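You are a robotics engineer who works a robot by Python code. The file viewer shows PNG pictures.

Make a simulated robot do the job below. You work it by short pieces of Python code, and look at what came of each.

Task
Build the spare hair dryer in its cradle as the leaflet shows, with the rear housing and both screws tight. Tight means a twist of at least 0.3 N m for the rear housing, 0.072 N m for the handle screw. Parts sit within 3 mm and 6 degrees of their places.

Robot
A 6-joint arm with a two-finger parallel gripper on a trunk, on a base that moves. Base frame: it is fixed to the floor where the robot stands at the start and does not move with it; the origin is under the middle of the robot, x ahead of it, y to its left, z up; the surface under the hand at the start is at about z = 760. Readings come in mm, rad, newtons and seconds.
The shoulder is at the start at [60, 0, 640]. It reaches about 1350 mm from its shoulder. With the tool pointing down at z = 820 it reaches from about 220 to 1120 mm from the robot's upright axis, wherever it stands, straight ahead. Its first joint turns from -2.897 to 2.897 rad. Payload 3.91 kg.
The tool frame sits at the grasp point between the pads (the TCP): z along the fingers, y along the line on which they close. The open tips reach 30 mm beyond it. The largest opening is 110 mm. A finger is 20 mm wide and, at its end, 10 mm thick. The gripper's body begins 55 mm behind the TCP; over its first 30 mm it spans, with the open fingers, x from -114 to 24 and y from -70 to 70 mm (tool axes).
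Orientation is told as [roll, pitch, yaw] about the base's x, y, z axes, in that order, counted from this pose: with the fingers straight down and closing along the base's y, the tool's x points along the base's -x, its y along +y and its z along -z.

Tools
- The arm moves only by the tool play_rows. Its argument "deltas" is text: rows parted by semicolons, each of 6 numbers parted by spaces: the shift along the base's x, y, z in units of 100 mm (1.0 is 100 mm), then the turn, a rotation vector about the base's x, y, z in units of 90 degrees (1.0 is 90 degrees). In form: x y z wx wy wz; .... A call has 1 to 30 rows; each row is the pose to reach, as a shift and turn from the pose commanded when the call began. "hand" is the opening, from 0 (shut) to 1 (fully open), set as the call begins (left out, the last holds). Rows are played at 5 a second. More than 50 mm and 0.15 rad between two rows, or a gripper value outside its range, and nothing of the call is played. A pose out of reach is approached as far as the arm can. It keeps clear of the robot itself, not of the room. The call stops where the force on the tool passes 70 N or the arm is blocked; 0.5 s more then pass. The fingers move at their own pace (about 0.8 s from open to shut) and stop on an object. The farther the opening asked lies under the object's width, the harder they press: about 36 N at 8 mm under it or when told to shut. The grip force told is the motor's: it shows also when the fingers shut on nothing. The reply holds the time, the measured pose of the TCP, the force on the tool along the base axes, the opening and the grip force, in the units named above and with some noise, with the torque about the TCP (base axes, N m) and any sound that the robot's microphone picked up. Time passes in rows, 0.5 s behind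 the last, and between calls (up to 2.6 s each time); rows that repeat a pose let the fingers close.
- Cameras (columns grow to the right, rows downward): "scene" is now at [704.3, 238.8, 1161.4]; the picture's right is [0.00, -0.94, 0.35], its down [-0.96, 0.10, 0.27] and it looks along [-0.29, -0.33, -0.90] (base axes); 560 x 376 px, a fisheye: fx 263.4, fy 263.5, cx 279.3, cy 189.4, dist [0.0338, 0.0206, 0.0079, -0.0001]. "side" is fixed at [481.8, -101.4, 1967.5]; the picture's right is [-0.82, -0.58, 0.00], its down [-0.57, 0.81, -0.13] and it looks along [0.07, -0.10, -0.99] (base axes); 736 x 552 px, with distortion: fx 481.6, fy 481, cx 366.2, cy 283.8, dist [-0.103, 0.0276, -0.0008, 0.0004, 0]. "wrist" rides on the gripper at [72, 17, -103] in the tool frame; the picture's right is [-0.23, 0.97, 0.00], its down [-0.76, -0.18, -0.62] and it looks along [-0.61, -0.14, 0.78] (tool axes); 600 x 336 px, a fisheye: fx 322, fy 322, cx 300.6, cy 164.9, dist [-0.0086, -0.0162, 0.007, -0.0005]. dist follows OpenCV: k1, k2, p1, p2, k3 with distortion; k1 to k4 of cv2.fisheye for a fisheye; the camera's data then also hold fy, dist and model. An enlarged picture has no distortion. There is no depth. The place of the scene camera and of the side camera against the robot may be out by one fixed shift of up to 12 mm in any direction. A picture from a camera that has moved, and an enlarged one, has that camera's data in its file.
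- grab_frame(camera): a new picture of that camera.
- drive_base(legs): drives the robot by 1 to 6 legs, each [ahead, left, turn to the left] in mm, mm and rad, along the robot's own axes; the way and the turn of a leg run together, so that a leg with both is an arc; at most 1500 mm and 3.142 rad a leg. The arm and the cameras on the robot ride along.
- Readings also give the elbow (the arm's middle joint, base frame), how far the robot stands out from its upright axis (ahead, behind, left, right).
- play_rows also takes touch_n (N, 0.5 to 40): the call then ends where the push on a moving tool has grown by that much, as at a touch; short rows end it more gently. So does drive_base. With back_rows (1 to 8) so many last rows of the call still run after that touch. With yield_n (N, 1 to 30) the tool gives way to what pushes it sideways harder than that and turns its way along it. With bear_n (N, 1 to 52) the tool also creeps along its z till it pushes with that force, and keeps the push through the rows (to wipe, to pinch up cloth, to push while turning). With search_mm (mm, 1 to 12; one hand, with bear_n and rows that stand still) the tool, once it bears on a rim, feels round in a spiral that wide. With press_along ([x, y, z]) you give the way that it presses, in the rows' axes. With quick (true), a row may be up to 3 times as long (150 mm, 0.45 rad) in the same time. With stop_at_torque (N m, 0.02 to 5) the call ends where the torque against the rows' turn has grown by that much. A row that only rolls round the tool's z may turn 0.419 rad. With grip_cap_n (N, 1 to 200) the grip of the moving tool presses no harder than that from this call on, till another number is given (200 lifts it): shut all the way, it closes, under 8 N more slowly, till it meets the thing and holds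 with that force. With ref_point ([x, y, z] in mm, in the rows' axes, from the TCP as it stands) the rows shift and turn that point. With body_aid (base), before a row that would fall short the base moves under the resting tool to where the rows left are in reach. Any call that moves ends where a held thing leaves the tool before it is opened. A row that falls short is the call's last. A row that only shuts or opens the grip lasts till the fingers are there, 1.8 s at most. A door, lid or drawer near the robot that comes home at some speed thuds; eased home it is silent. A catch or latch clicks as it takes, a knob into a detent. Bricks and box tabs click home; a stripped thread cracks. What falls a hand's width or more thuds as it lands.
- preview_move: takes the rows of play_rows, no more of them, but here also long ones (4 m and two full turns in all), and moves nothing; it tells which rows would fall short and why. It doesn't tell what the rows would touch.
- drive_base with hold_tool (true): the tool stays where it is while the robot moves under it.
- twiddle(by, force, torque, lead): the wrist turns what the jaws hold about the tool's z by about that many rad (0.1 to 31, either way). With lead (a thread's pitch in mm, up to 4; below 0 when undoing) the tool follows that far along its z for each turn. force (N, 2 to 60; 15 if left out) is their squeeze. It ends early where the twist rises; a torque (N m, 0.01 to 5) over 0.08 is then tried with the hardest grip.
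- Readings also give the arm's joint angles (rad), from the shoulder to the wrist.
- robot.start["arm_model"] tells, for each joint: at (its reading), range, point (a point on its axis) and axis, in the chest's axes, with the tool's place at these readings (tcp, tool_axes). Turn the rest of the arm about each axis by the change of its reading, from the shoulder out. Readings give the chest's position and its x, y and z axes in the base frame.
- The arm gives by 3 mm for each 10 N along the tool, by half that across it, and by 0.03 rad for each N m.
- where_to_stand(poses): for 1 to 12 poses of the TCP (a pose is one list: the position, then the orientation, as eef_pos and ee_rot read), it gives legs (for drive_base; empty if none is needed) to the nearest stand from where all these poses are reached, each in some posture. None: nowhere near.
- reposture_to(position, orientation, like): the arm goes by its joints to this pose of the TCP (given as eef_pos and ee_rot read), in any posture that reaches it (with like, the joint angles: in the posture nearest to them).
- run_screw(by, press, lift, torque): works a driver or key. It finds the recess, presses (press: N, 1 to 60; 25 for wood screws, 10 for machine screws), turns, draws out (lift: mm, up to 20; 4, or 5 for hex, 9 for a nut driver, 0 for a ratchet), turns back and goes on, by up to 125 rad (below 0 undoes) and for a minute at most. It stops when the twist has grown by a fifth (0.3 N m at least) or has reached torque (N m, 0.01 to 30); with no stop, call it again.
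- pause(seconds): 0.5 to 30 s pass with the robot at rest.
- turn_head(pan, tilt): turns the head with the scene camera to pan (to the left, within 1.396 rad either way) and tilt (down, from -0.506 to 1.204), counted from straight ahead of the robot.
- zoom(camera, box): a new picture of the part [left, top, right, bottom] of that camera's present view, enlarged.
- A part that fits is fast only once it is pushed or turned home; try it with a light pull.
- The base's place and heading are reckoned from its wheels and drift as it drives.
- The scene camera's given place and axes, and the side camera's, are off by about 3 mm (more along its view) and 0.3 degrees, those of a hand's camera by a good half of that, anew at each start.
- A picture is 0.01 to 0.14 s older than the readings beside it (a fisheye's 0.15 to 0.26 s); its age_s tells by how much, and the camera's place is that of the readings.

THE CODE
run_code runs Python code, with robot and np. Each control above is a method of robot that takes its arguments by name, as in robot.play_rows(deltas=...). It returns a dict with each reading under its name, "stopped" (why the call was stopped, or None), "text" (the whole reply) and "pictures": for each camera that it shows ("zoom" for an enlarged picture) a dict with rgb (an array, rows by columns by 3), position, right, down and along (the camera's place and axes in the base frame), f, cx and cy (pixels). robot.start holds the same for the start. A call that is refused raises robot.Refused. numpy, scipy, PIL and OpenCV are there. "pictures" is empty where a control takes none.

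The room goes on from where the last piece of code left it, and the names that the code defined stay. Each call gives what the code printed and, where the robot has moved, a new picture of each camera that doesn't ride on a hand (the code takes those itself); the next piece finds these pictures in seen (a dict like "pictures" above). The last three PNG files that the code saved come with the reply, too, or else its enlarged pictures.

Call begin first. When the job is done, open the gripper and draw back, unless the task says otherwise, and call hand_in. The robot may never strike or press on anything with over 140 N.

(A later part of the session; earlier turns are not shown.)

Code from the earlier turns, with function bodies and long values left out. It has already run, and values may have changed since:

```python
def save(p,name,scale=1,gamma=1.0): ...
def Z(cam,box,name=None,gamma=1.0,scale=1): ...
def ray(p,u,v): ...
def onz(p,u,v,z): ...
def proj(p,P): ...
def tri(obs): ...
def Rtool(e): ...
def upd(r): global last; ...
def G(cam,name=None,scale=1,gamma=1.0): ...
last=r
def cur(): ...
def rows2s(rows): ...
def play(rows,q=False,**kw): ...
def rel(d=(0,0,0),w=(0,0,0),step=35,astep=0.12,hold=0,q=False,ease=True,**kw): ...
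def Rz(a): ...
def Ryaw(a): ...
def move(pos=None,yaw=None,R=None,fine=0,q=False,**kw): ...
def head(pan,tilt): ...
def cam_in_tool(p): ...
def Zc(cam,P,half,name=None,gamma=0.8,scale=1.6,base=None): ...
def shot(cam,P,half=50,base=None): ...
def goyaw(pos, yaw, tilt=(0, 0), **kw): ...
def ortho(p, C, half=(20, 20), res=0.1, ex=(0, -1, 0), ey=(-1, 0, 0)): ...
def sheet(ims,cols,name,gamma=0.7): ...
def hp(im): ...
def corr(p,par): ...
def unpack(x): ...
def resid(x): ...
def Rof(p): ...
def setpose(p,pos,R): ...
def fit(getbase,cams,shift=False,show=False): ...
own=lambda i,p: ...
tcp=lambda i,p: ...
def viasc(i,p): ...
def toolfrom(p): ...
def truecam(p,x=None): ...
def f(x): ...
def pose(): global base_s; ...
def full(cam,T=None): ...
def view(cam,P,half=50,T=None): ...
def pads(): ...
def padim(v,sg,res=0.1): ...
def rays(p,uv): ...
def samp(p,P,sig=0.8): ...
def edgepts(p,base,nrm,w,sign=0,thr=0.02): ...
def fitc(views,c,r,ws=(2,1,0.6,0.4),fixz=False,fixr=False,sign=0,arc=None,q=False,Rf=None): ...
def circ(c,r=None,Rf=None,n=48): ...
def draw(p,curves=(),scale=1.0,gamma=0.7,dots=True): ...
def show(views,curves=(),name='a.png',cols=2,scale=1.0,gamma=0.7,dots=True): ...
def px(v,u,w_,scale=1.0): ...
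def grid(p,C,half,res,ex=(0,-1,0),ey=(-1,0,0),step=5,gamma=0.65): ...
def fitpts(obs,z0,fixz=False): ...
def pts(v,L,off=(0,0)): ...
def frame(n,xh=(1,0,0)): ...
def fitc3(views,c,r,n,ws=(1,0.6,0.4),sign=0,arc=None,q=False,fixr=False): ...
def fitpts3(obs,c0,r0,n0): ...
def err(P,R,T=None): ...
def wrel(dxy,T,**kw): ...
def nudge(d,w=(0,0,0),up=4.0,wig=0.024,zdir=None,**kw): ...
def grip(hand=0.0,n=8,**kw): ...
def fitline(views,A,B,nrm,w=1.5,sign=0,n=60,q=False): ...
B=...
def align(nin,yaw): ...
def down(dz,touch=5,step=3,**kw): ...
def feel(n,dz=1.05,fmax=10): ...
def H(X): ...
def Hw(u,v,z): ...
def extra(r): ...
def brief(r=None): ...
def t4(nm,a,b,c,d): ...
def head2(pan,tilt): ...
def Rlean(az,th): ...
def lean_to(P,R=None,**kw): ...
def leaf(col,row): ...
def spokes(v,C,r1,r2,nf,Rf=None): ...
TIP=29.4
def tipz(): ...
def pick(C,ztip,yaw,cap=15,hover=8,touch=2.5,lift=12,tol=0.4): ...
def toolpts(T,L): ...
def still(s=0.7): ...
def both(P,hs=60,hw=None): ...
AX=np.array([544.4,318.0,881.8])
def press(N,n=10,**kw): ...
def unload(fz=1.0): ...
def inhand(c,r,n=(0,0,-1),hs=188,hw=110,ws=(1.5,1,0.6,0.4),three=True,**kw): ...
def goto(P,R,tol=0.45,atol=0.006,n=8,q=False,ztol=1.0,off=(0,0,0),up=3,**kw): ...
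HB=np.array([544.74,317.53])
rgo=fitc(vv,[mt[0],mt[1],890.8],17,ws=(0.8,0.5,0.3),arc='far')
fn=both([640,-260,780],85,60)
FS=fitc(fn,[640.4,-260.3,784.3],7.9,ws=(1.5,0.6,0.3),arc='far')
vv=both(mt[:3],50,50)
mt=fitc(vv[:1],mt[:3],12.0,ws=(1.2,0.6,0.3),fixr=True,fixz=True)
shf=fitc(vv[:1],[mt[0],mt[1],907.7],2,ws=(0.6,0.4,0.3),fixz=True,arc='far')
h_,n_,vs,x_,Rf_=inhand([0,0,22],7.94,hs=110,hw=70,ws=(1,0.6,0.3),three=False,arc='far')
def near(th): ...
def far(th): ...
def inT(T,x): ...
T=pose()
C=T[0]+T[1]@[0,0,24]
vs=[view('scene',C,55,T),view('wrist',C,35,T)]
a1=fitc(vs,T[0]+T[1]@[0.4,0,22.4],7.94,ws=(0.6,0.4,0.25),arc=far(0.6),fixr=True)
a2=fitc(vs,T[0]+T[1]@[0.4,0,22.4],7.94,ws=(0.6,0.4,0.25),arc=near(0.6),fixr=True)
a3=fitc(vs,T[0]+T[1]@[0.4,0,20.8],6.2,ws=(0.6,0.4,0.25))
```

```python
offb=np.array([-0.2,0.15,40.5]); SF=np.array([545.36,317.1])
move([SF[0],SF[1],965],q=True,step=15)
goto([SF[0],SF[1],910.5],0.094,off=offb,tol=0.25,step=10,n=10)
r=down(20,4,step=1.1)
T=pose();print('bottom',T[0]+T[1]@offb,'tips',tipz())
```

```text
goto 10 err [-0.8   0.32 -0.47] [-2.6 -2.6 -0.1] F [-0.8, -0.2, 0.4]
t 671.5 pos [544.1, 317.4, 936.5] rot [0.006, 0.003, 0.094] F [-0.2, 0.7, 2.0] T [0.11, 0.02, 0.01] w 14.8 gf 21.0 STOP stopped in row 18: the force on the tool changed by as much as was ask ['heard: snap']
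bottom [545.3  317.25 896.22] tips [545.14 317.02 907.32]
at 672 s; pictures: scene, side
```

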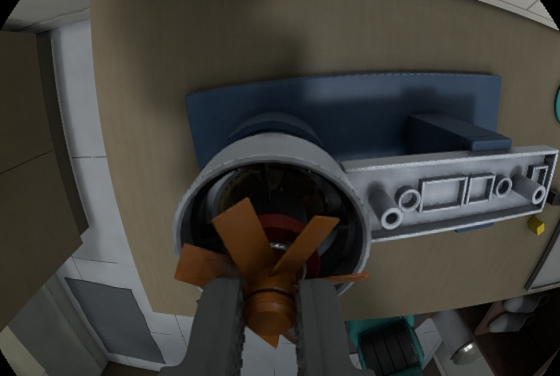

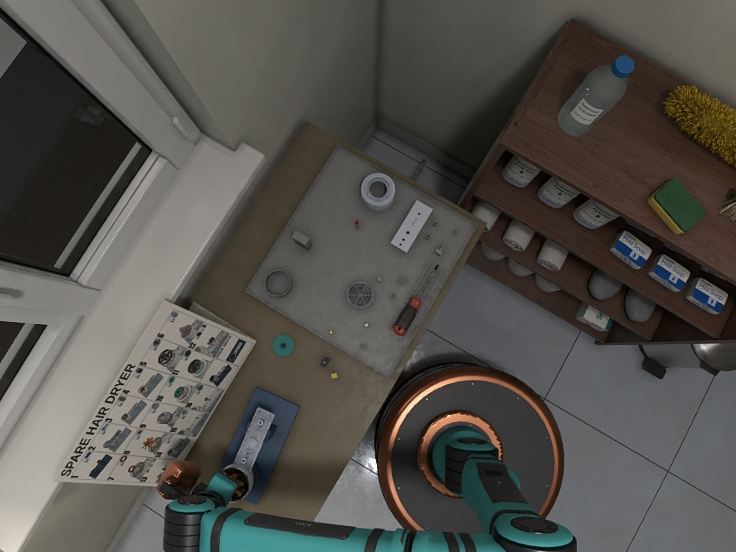

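```python
press(12); unload()
grip(0.22,5,q=True)
rel([0,0,55],step=12,hold=2,q=True)
vv=both([SF[0],SF[1],905],110,70); ft=fitc(vv,[SF[0],SF[1],914.5],7.94,ws=(1.0,0.6,0.3),arc='far')
move([None,None,1010],q=True)
move([620,-200,990],q=True,hand=1.0)
goyaw([660,-432,940],0,q=True)
rh=both([685,-432,810],115,80)
show(vv+rh,[circ(ft)],gamma=0.6)
```

```text
t 673.7 pos [544.1, 317.4, 936.3] rot [0.004, 0.003, 0.094] F [-1.1, -0.3, 12.3] T [-0.01, 0.0, 0.01] w 14.8 gf 20.7  ['mean force: [-0.23, 0.33, 10.68]']
  sank [-0.03  0.03  0.22]
unloaded -0.79 [544.5  317.48 908.67]
circle [544.96 317.34 914.4    7.94] n 128 inl 0.95 med 0.045
at 690 s; pictures: scene, side, a.png
```

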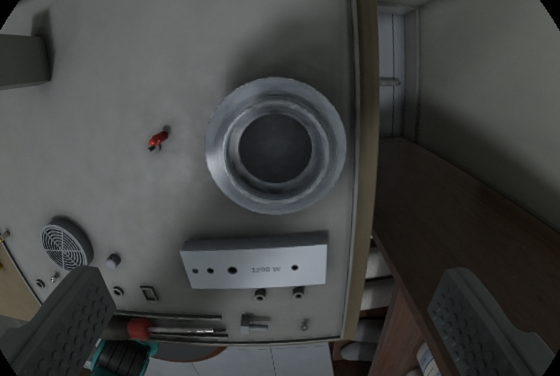

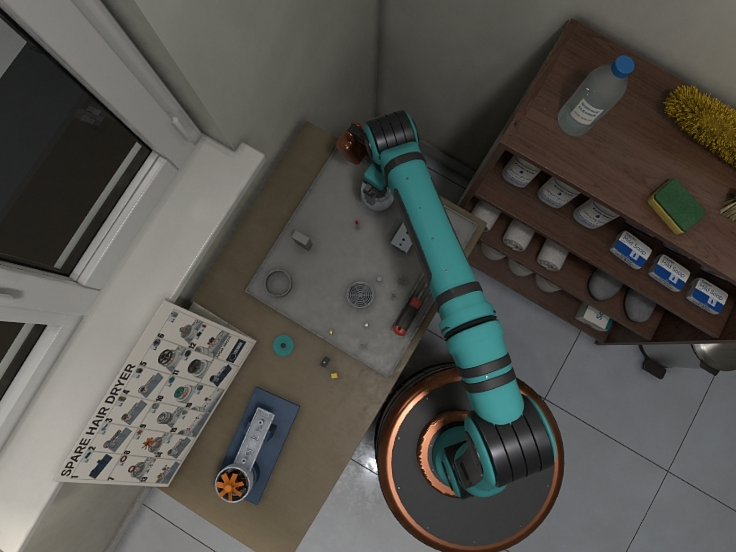

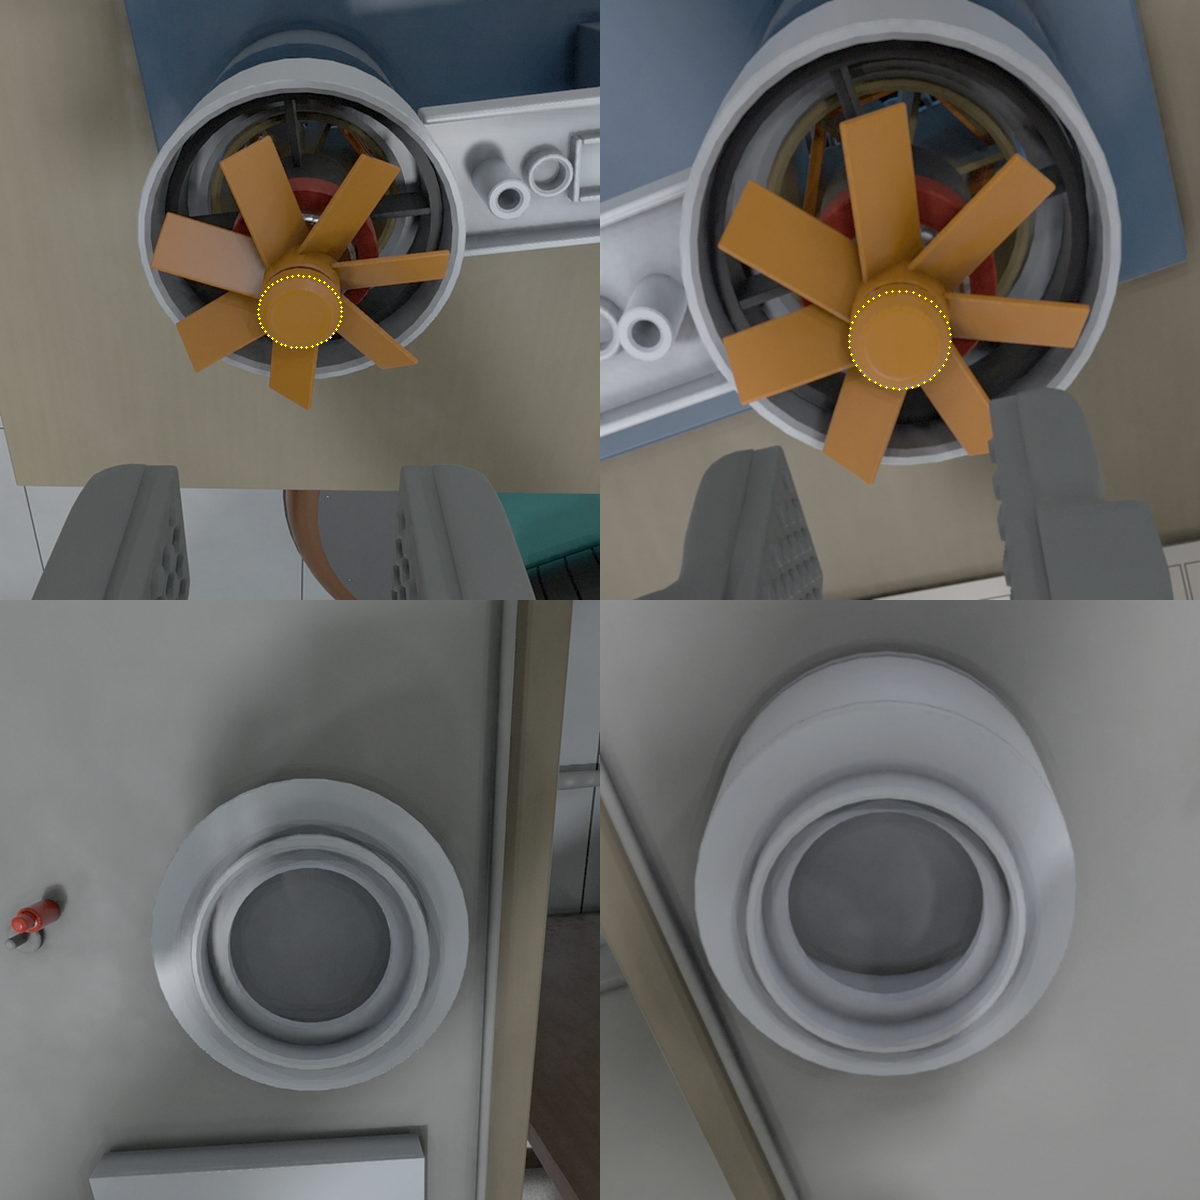

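```python
c=fitpts(pts(rh[0],[(151,935),(468,935),(310,779),(310,1090),(200,1048),(420,1048)],(0,600))+pts(rh[1],[(695,890),(1076,890),(888,1076),(760,1025),(1015,1020)],(600,600)),810)
RO=fitc(rh,c[:3],c[3],ws=(0.8,0.4,0.3),arc='far')
c=fitpts(pts(rh[0],[(230,943),(390,943),(310,868),(310,1021)],(0,600))+pts(rh[1],[(789,903),(982,903),(886,812),(886,992)],(600,600)),815)
RIn=fitc(rh,c[:3],c[3],ws=(0.8,0.4,0.3),arc='near')
c=fitpts(pts(rh[0],[(191,950),(430,950),(310,835),(310,1068)],(0,600))+pts(rh[1],[(747,920),(1027,920),(886,787),(886,1052)],(600,600)),825)
RN=fitc(rh,c[:3],c[3],ws=(0.6,0.4,0.3),arc='far')
RNi=fitc(rh,RN[:3]-[0,0,0.8],RN[3]-2.6,ws=(0.8,0.4,0.3),arc='near')
show(rh,[circ(RO),circ(RIn),circ(RN),circ(RNi),circ([RO[0],RO[1],766.1,RO[3]])],scale=1.2)
```

```text
pts [ 680.2  -433.26  816.68   42.17] 0.81
circle [ 680.47 -433.33  817.37   42.  ] n 128 inl 0.96 med 0.059
pts [ 680.64 -433.29  814.27   21.37] 0.44
circle [ 680.61 -433.26  816.21   21.69] n 127 inl 0.87 med 0.059
pts [ 680.76 -433.3   826.65   30.  ] 0.23
circle [ 680.53 -433.36  827.1    29.84] n 128 inl 0.92 med 0.039
circle [ 680.5  -433.29  825.87   27.28] n 127 inl 0.87 med 0.037
at 690 s; pictures: a.png
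```

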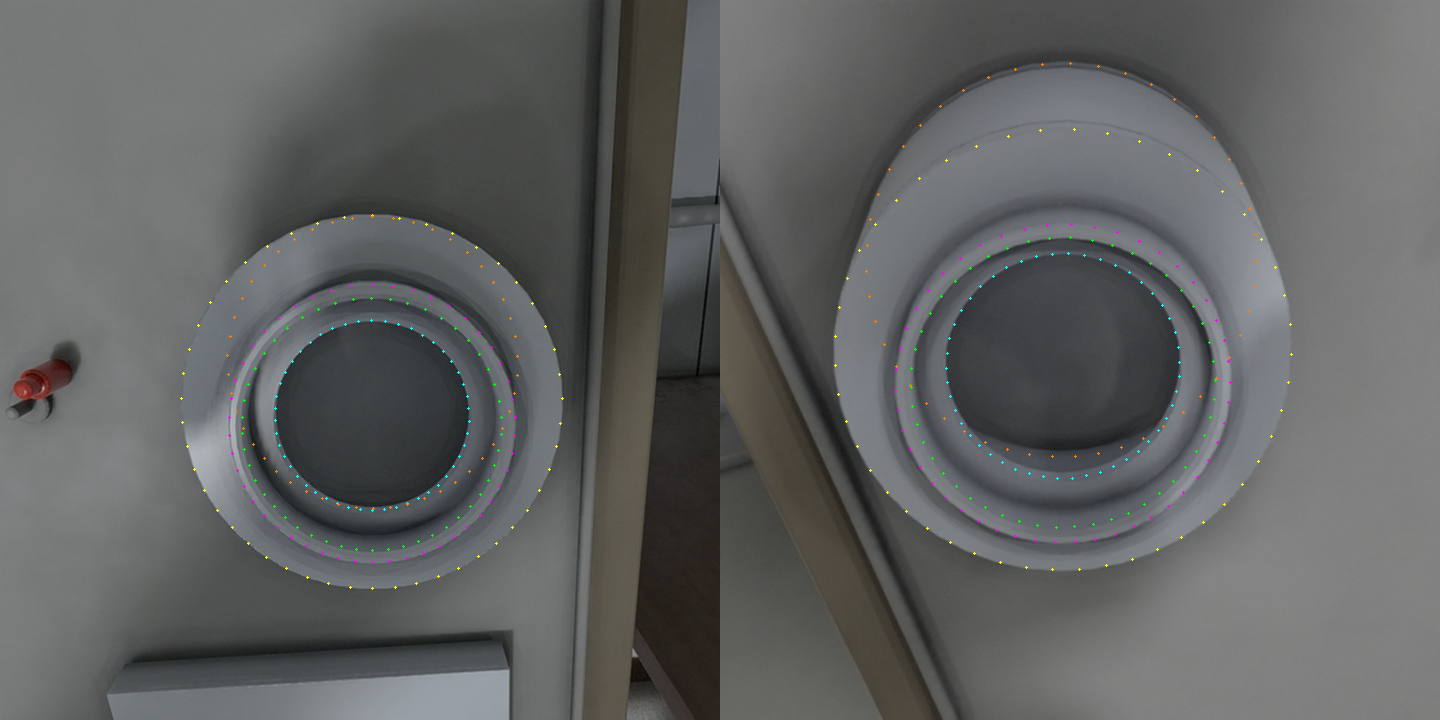

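```python
RC=np.array([680.5,-433.3])
move([RC[0],RC[1],880],yaw=0,q=True,step=15,hand=0.93)
pick(RC,793,0,cap=200,hover=40,tol=0.5)
move([None,None,1020],step=20,q=True)
move([560,-50,1020],yaw=1.2,step=25,q=True)
goyaw([520,240,1020],3.25,step=25,q=True)
goyaw([AX[0]+55,AX[1]+8,1020],3.25,step=25)
print(last['joint angles'])
vv=both(AX,110,80); rimB=fitc(vv[:1],AX+[0,0,1],38.85,ws=(1.2,0.6,0.3),fixr=True,fixz=True)
h_,n_,vs,x_,Rf_=inhand([0,0,-3.5],27.28,hs=188,hw=100,ws=(1,0.6,0.3))
show(vv+vs,[circ(rimB),circ(x_,None,Rf_)],gamma=0.7)
```

```text
goto 2 err [-0.38  0.11  0.48] [ 2.6 -1.6 -1.1] F [0.0, -0.3, 0.5]
tips [ 680.59 -433.4   793.71] off [ 0.09 -0.1 ]
t 703.1 pos [680.5, -433.5, 823.2] rot [-0.002, 0.0, 0.002] F [0.5, 0.0, 1.2] T [-0.11, 0.03, 0.02] w 83.6 gf 36.1  ['mean force: [0.05, -0.04, 1.3]']
tips at grip [ 680.25 -432.99  793.76]
t 704.6 pos [679.3, -433.4, 833.3] rot [0.0, 0.002, 0.001] F [0.3, -0.6, -0.4] T [0.03, 0.02, 0.0] w 83.6 gf 35.5  ['mean force: [-0.28, 0.11, -0.34]']
t 718.5 pos [599.3, 325.4, 1019.7] rot [-0.003, 0.002, -3.037] F [-0.9, 0.0, -0.3] T [0.0, -0.02, 0.01] w 83.6 gf 36.0  ['mean force: [-0.01, 0.33, -0.5]']
[-0.545, 0.051, 0.0, 1.609, 0.002, 1.475, -2.705]
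circle [544.24 317.4  882.8   38.75] n 120 inl 0.98 med 0.039
circle3 [ 599.15  325.53 1022.2 ] 27.32 n [0.0025, -0.0023, 1.0] tilt deg 0.19 161 inl 0.84
in hand [ 0.25  0.01 -3.35] [    4.3    -0.8 -1000. ]
at 720 s; pictures: scene, side, a.png
```

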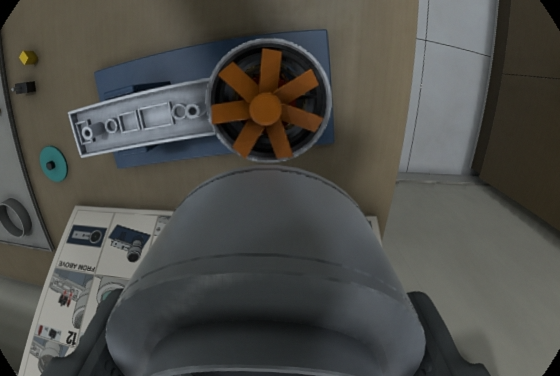

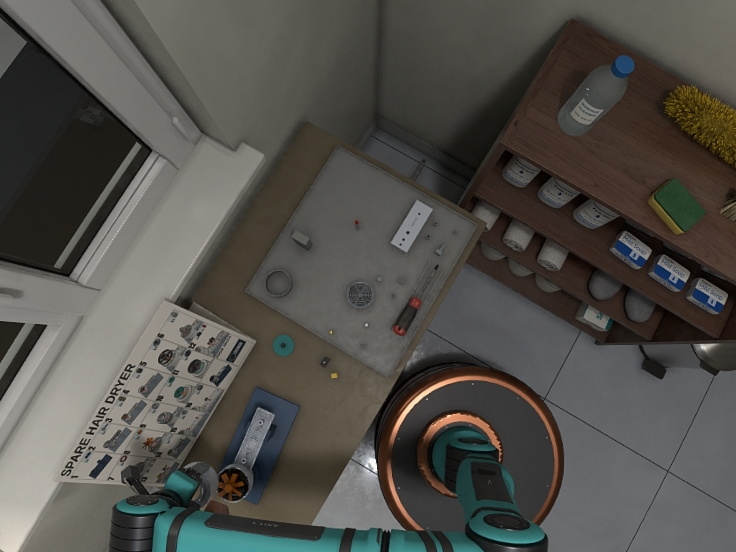

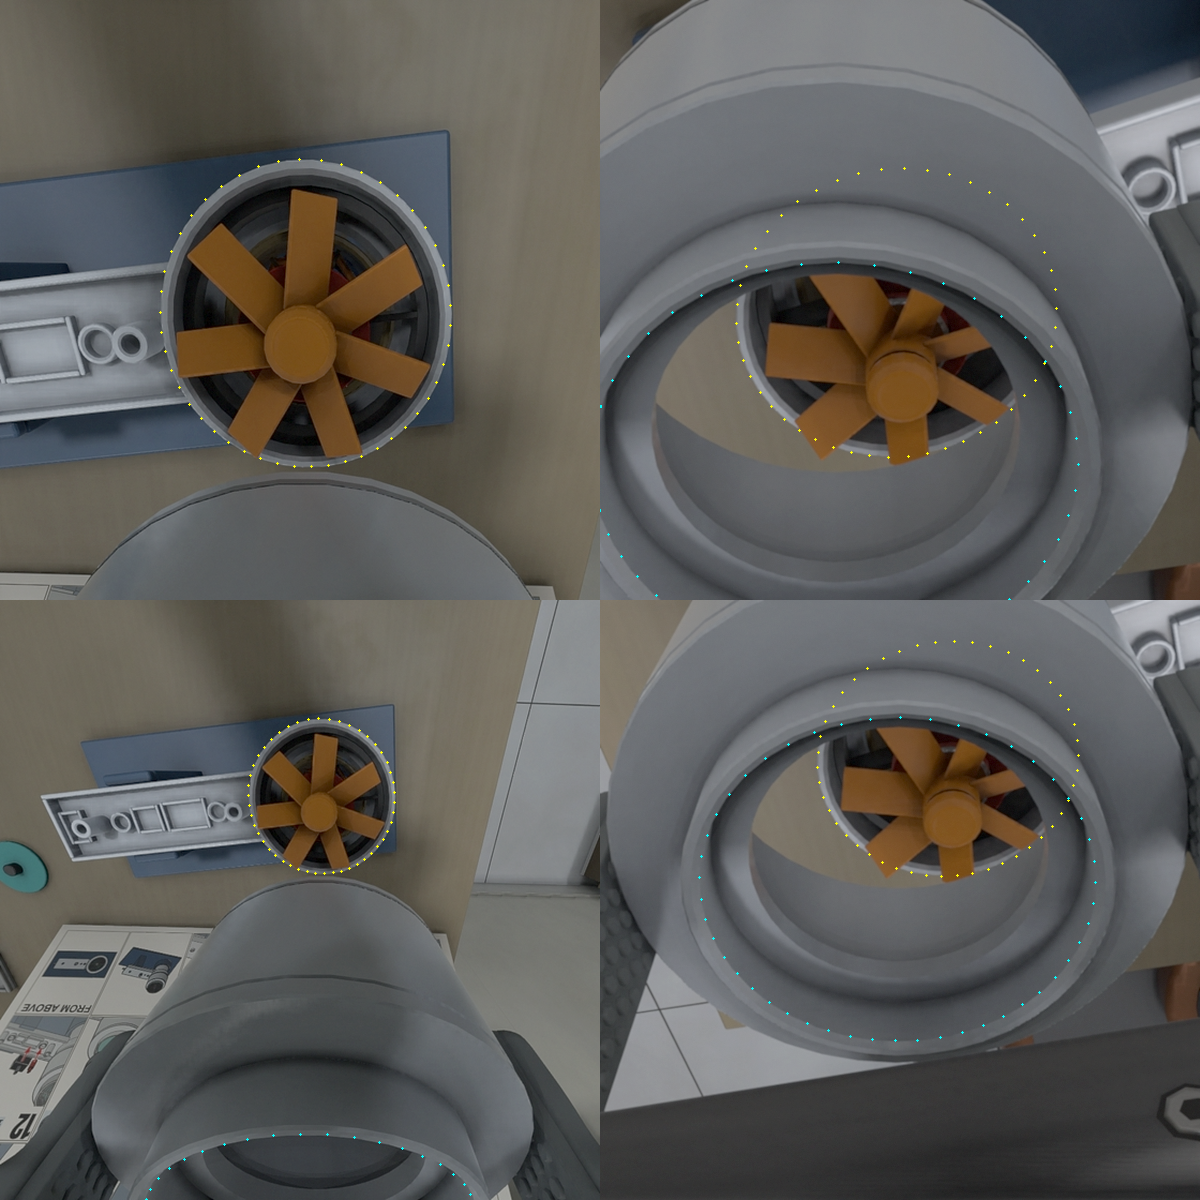

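```python
offb=np.array([0.0,0.05,56.4]); AX=np.array([544.3,317.45,881.8])
move([AX[0],AX[1],985],q=True,step=15)
goto([AX[0],AX[1],922],3.25,off=offb,tol=0.6,n=3)
down(34,3,step=3)
goto([AX[0],AX[1],887],3.25,off=offb,tol=0.35,atol=0.004)
r=down(22,5,step=1.1)
T=pose();print('bottom',T[0]+T[1]@offb)
```

```text
goto 3 err [-0.11  0.38  0.47] [ 2.1 -4.2  0.1] F [-0.5, 0.3, -0.1]
t 728.9 pos [545.4, 317.8, 944.1] rot [0.004, -0.004, -3.033] F [-0.2, 0.3, -0.1] T [0.0, 0.01, -0.01] w 83.6 gf 35.6  []
  goto 4 err [ 0.2   0.19 -0.  ] [ 0.3  2.9 -0.4] F [0.2, 0.3, -1.3]
t 738.5 pos [543.1, 318.7, 933.5] rot [-0.002, 0.002, -3.031] F [-0.2, 0.1, 2.0] T [0.05, 0.09, 0.01] w 83.6 gf 36.0 STOP stopped in row 13: the force on the tool changed by as much as was ask []
bottom [544.22 317.67 877.26]
at 738 s; pictures: scene, side
```

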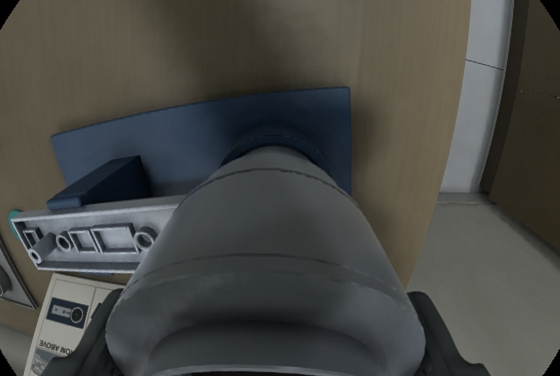

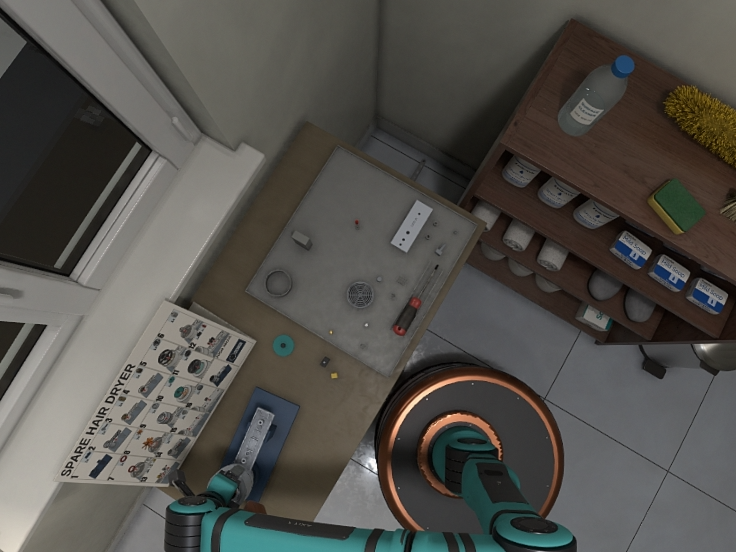

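```python
def turn(a,step=0.07,bear=8,tq=0.3,hold=1,**kw):
    n=int(np.ceil(abs(a)/step)); rows=[[0,0,0,0,0,-a*(i+1)/n] for i in range(n)]; rows+=rows[-1:]*hold
    if bear: kw['bear_n']=bear
    if tq: kw['stop_at_torque']=tq
    r=play(rows,**kw); T=pose(); print('   bottom',T[0]+T[1]@offb,'J6',last['joint angles'][6]); return r
for i in range(3):
    r=turn(0.9)
    if r['stopped']: break
```

```text
t 741.7 pos [543.2, 318.6, 933.0] rot [0.0, 0.001, 2.351] F [-0.4, 0.0, 6.9] T [-0.03, -0.01, 0.04] w 83.6 gf 35.8  []
   bottom [544.35 317.55 876.83] J6 -1.768
t 744.7 pos [543.3, 317.6, 931.9] rot [-0.001, 0.001, 1.453] F [0.2, 0.6, 6.8] T [-0.03, -0.02, 0.09] w 83.6 gf 35.5  []
   bottom [544.24 317.47 876.35] J6 -0.869
t 747.7 pos [543.3, 317.7, 931.5] rot [-0.001, 0.001, 0.555] F [-0.6, 0.2, 8.9] T [0.01, -0.01, 0.08] w 83.6 gf 36.0  []
   bottom [544.27 317.5  875.88] J6 0.028
at 748 s; pictures: scene, side
```

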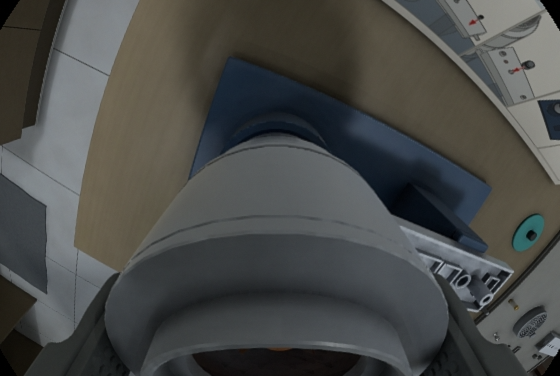

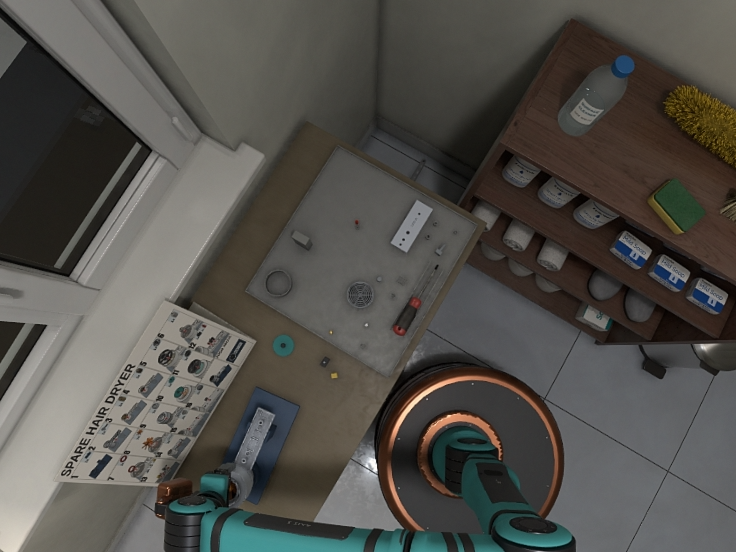

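```python
for i in range(3):
    r=turn(0.88,step=0.06,tq=0.25)
    if r['stopped']: break
```

```text
t 751.3 pos [544.3, 318.1, 932.9] rot [-0.003, 0.001, -0.331] F [0.9, -0.9, 6.4] T [0.0, 0.0, 0.07] w 83.6 gf 35.4  []
   bottom [544.18 317.47 875.53] J6 0.911
t 754.7 pos [544.4, 318.1, 932.5] rot [-0.002, 0.002, -1.209] F [-1.1, 0.3, 8.6] T [0.03, 0.03, 0.08] w 83.6 gf 36.0  []
   bottom [544.15 317.55 875.06] J6 1.789
t 758.2 pos [543.9, 318.3, 930.6] rot [0.0, 0.002, -2.087] F [-1.1, -0.6, 8.1] T [0.01, 0.05, 0.05] w 83.6 gf 35.9  []
   bottom [544.26 317.64 874.64] J6 2.669
at 758 s; pictures: scene, side
```

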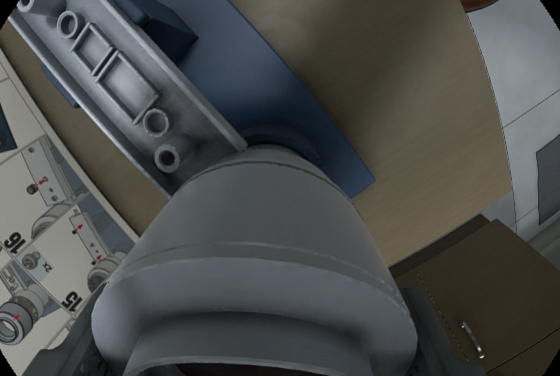

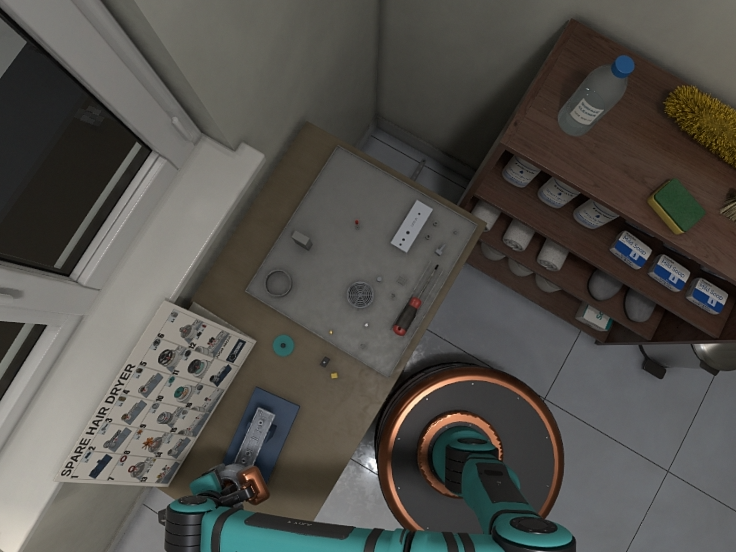

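```python
def regrip(back=5.3):
    unload(); zb=tipz()[2]
    grip(0.88,5,q=True)
    rel([0,0,0],[0,0,back/2],astep=0.145,q=True); rel([0,0,0],[0,0,back/2],astep=0.145,q=True,hold=2)
    y=last['ee_rot'][2]
    goto([544.25,317.5,zb-0.8],y,off=[0,0,TIP],tol=0.5,n=4,up=2)
    grip(0.0,6)
regrip()
for i in range(6):
    r=turn(0.86,step=0.05,tq=0.25)
    if r['stopped']: break
```

```text
unloaded -1.76 [543.95 317.31 901.72]
  goto 4 err [-0.17  0.99 -0.21] [-0.1  0.3  1.3] F [-0.7, -0.2, 0.6]
t 780.7 pos [544.7, 318.7, 931.0] rot [0.001, -0.001, -3.077] F [0.2, 2.1, 0.9] T [0.01, -0.03, 0.02] w 83.2 gf 36.3  ['mean force: [-0.05, 2.01, 0.97]']
t 784.8 pos [543.4, 317.4, 930.3] rot [0.001, 0.001, 2.352] F [-1.0, 0.0, 6.3] T [0.0, -0.01, 0.02] w 83.2 gf 35.8  []
   bottom [544.22 317.2  873.57] J6 -1.768
t 788.8 pos [543.3, 317.2, 929.9] rot [0.001, -0.001, 1.491] F [0.1, 1.6, 9.2] T [0.01, 0.0, 0.07] w 83.2 gf 35.9  []
   bottom [544.42 317.26 873.17] J6 -0.911
t 792.8 pos [545.4, 316.5, 929.0] rot [0.001, -0.001, 0.628] F [-1.6, 3.2, 7.9] T [-0.01, 0.04, 0.1] w 83.2 gf 36.2  []
   bottom [544.44 317.36 872.79] J6 -0.049
t 797.0 pos [545.4, 316.8, 928.6] rot [0.004, 0.002, -0.23] F [-1.6, 5.7, 8.3] T [0.04, 0.0, 0.09] w 83.2 gf 35.8  []
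   bottom [544.49 317.61 872.36] J6 0.806
t 799.5 pos [545.0, 318.7, 928.7] rot [-0.001, 0.002, -0.612] F [-0.8, 1.2, 0.9] T [0.04, 0.01, -0.09] w 83.2 gf 35.7 STOP stopped in row 9: the torque grew by the amount asked; the commanded p []
   bottom [544.67 317.69 872.19] J6 1.196
at 799 s; pictures: scene, side
```

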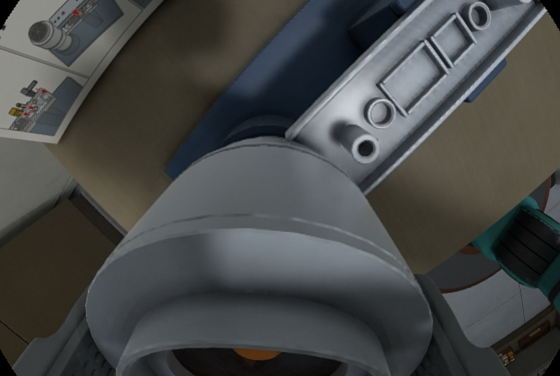

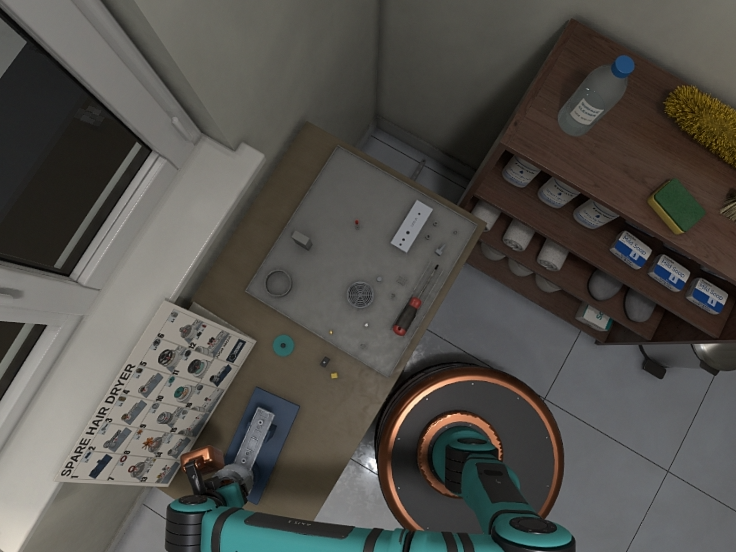

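```python
def tq(n=3):
    v=[];f=[]
    for i in range(n): r=still(0.5); v.append(r['torque']); f.append(r['wrist_force'])
    return np.mean(v,0),np.mean(f,0)
print(tq())
for i in range(14):
    r=play([[0,0,0,0,0,-0.0095]]*3,q=True,bear_n=6)
    t,f=tq(2); T=pose()
    print(i,t,f,'yaw',round(np.arctan2(-T[1][1,0],-T[1][0,0]),4),extra(r))
    if t[2]>0.42: break
```

```text
(array([ 0.  ,  0.03, -0.08]), array([-0.77,  0.1 ,  0.93]))
0 [-0.03  0.02 -0.08] [-2.4 -0.3  6.3] yaw -0.6132 ['mean force: [-1.59, -0.01, 4.91]']
1 [ 0.01 -0.01  0.04] [-1.4   1.2   6.25] yaw -0.6202 ['mean force: [-1.34, 0.45, 6.44]']
2 [0.   0.03 0.26] [-0.5   0.3   5.85] yaw -0.628 ['mean force: [-0.12, 2.13, 6.69]']
3 [ 0.04 -0.04  0.34] [0.9  2.1  5.85] yaw -0.6336 ['mean force: [0.15, 1.89, 6.19]']
4 [ 0.01 -0.03  0.34] [0.6 2.7 6.4] yaw -0.6392 ['mean force: [1.39, 2.92, 6.26]']
5 [ 0.04 -0.01  0.38] [1.8  3.65 6.4 ] yaw -0.655 ['mean force: [1.07, 3.12, 6.01]']
6 [ 0.01 -0.01  0.4 ] [0.75 3.35 6.05] yaw -0.6599 ['mean force: [0.96, 2.75, 6.15]']
7 [0.02 0.   0.39] [1.5  3.05 6.25] yaw -0.6681 ['mean force: [1.36, 2.74, 6.07]']
8 [ 0.01 -0.01  0.4 ] [1.05 3.55 6.25] yaw -0.6817 ['mean force: [1.56, 2.82, 6.39]']
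9 [-0.01  0.01  0.4 ] [1.5  2.85 5.75] yaw -0.6863 ['mean force: [1.09, 2.98, 5.9]']
10 [0.01 0.   0.43] [2.15 2.8  5.65] yaw -0.6994 ['mean force: [1.51, 2.81, 5.7]']
at 821 s; pictures: scene, side
```

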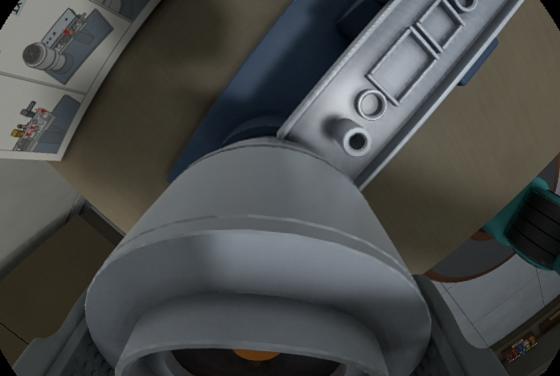

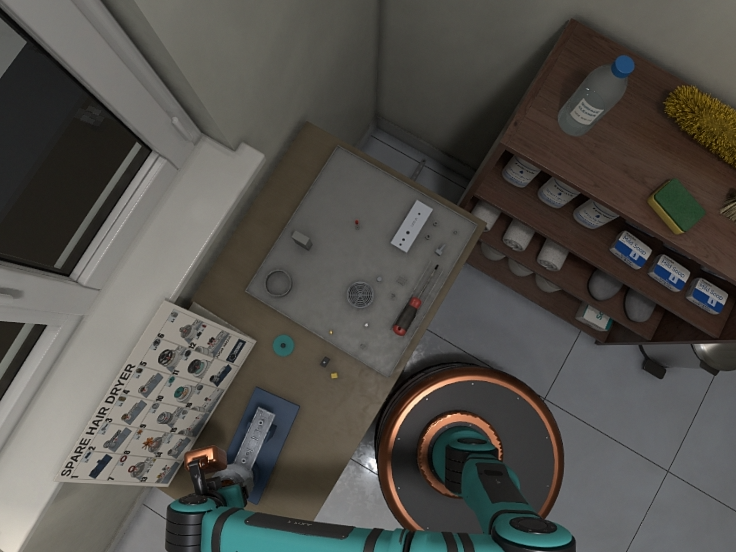

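```python
for i in range(5):
    r=play([[0,0,0,0,0,-0.016]]*3,q=True,bear_n=6)
    t,f=tq(2); print(i,t,f,last['ee_rot'],extra(r))
    if t[2]>0.5: break
rel([0,0,0],[0,0,0.012],hold=2,q=True); print(tq(2))
unload()
grip(0.9,5,q=True)
rel([0,0,95],step=12,hold=2,q=True)
goyaw([AX[0]-25,AX[1],1020],0,q=True)
vv=both([AX[0],AX[1],925],115,80)
nk,Rn=fitc3(vv,[544.5,317.6,932.4],27.28,[0,0,1],ws=(1.2,0.6,0.3))
pl=both([640,140,770],60,60)
show(vv+pl,[circ(nk,None,Rn),np.array([B])])
```

```text
0 [-0.01  0.01  0.49] [2.   2.65 5.35] [0.002, -0.001, -0.713] ['mean force: [1.68, 3.2, 5.54]']
1 [0.01 0.01 0.49] [1.7  2.2  6.45] [0.003, 0.0, -0.727] ['mean force: [1.54, 2.67, 5.69]']
2 [ 0.02 -0.    0.51] [1.65 2.05 5.7 ] [0.002, -0.001, -0.741] ['mean force: [1.66, 2.16, 6.08]']
(array([0.01, 0.01, 0.29]), array([-0.3 ,  0.1 ,  3.35]))
unloaded -0.05 [544.84 317.34 899.85]
circle3 [544.89 317.6  932.41] 27.4 n [-0.0006, -0.0031, 1.0] tilt deg 0.18 240 inl 0.93
at 839 s; pictures: scene, side, a.png
```

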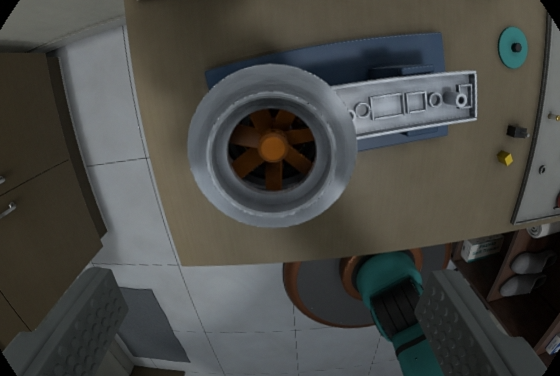

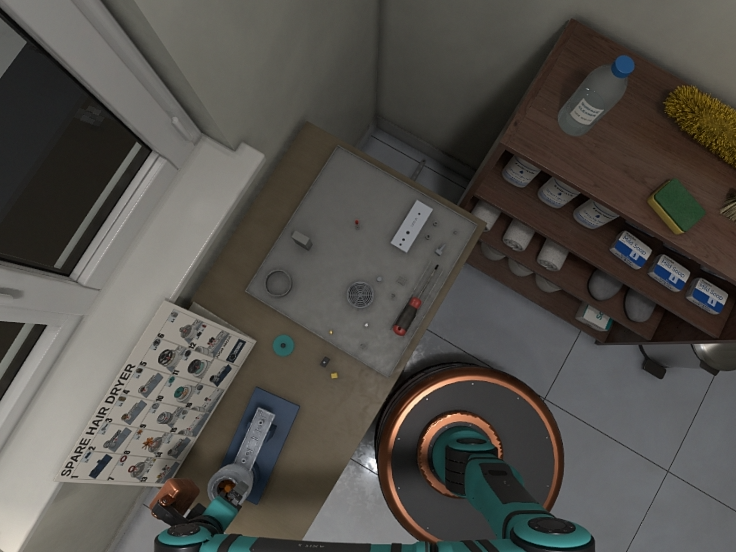

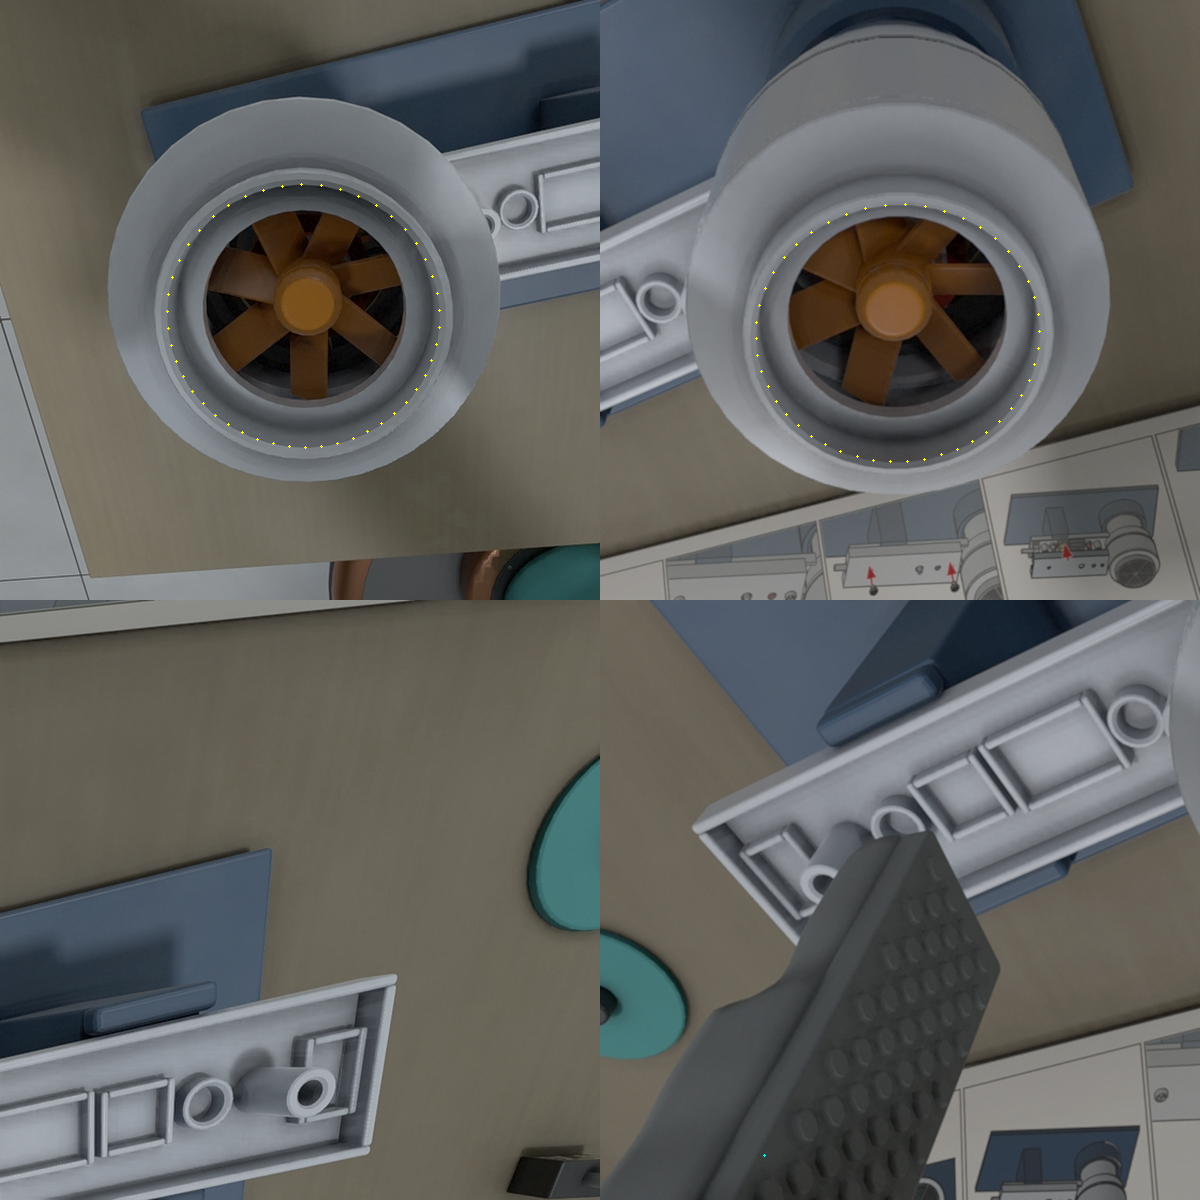

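```python
print('cradle corner',onz(*px(pl[0],271,250),770.3),'was [644.96 135.18]')
NK=nk[:3].copy()
move([600,60,1020],yaw=-1.2,q=True,hand=0.22)
move([645,32,870],yaw=-1.57,hold=2)
fv=both([652,15,768],80,55)
show(fv)
```

```text
cradle corner [643.9  135.52 770.3 ] was [644.96 135.18]
t 843.5 pos [645.4, 33.1, 869.6] rot [-0.007, -0.003, -1.566] F [-0.4, 0.6, 0.3] T [0.0, -0.04, -0.01] w 24.7 gf 0.0  ['mean force: [0.18, -0.48, -0.81]']
at 844 s; pictures: scene, side, a.png
```

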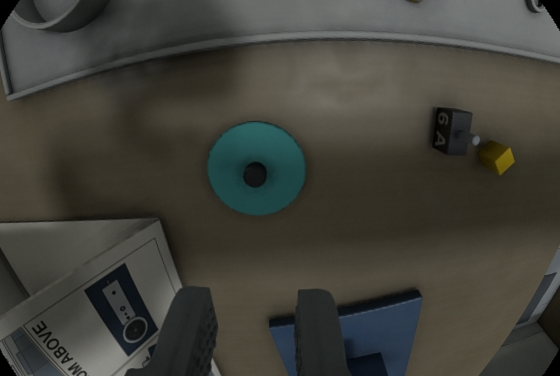

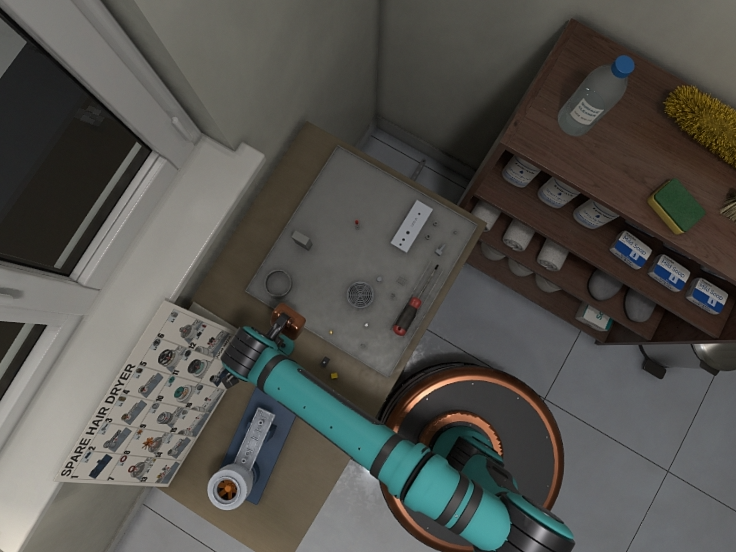

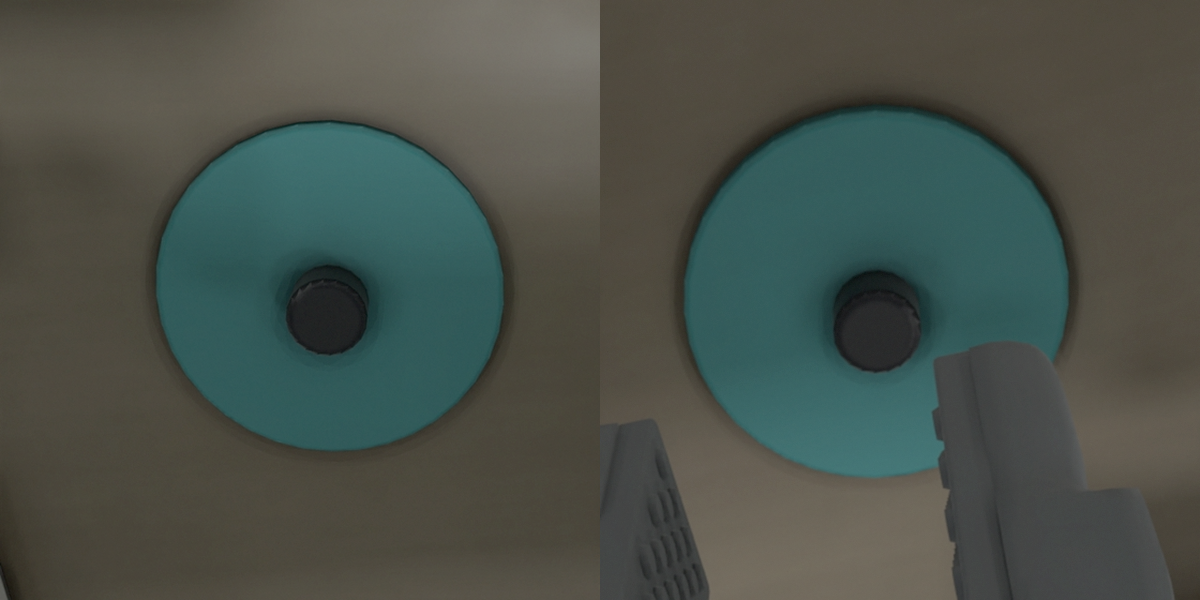

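```python
c=fitpts(pts(fv[0],[(157,285),(503,285),(330,122),(330,451)])+pts(fv[1],[(685,295),(1069,295),(875,477)],(600,0)),763)
FD=fitc(fv,c[:3],c[3],ws=(0.6,0.4,0.3),arc='far')
c,_=tri([px(fv[0],327,316),px(fv[1],277,331)]); FK=fitc(fv,c,5.8,ws=(0.6,0.4,0.3),arc='far')
show(fv,[circ(FD),circ(FK)])
```

```text
pts [649.8   15.55 763.51  26.7 ] 0.15
circle [649.8   15.53 763.43  26.73] n 128 inl 0.94 med 0.049
circle [649.77  15.55 771.09   5.95] n 128 inl 0.95 med 0.047
at 844 s; pictures: a.png
```

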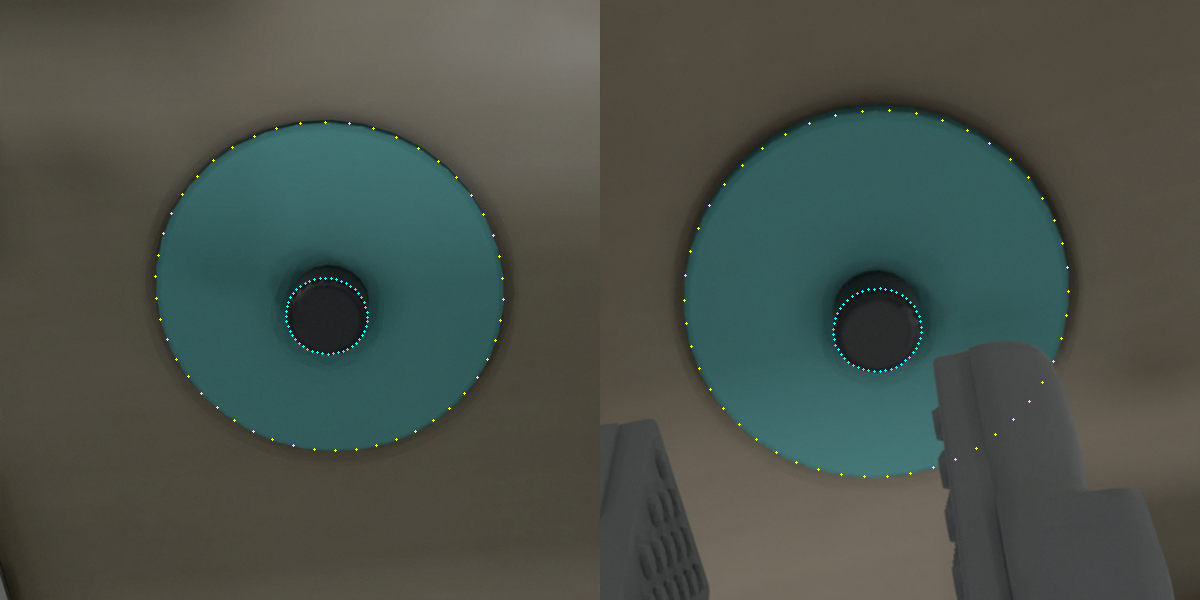

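```python
move([FD[0],FD[1],820],yaw=-1.57,q=True,step=15)
pick(FD,764.9,-1.57,cap=25,hover=12)
move([None,None,1020],step=20,q=True)
move([NK[0]-35,NK[1],1020],yaw=0,step=25,hold=2)
vv=both(NK,90,80); nk=fitc(vv[:1],NK,27.35,ws=(1.2,0.6,0.3),fixr=True,fixz=True)
h_,n_,vs,x_,Rf_=inhand([0,0,30.8],26.75,hs=140,hw=85,ws=(1,0.6,0.3))
show(vv+vs,[circ(nk),circ(x_,None,Rf_)],gamma=0.7)
```

```text
goto 4 err [-0.13  0.05  0.84] [ 0.9 -2.2 -0.2] F [0.0, -0.1, -0.3]
tips [649.54  15.58 764.86] off [-0.26  0.05]
t 856.5 pos [649.6, 17.2, 793.5] rot [0.001, 0.0, -1.571] F [0.0, 0.0, -0.1] T [-0.01, 0.0, 0.0] w 10.7 gf 21.2  ['mean force: [0.04, -0.19, 0.35]']
tips at grip [650.06  15.58 764.66]
t 858.0 pos [650.3, 16.4, 804.9] rot [0.001, 0.0, -1.571] F [0.5, 0.3, 0.6] T [-0.02, -0.02, 0.01] w 10.7 gf 21.5  ['mean force: [0.16, -0.21, -0.17]']
t 865.0 pos [509.1, 319.5, 1020.0] rot [-0.004, 0.003, 0.004] F [0.0, 0.5, -0.7] T [0.02, 0.01, -0.01] w 10.7 gf 21.8  ['mean force: [0.14, 0.17, -0.07]']
circle [544.83 317.75 932.41  27.35] n 117 inl 0.86 med 0.049
circle3 [509.66 320.29 987.95] 26.92 n [-0.0056, 0.0034, 1.0] tilt deg 0.37 236 inl 0.81
in hand [ 0.33  0.13 30.78] [    8.9    -0.4 -1000. ]
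at 866 s; pictures: scene, side, a.png
```

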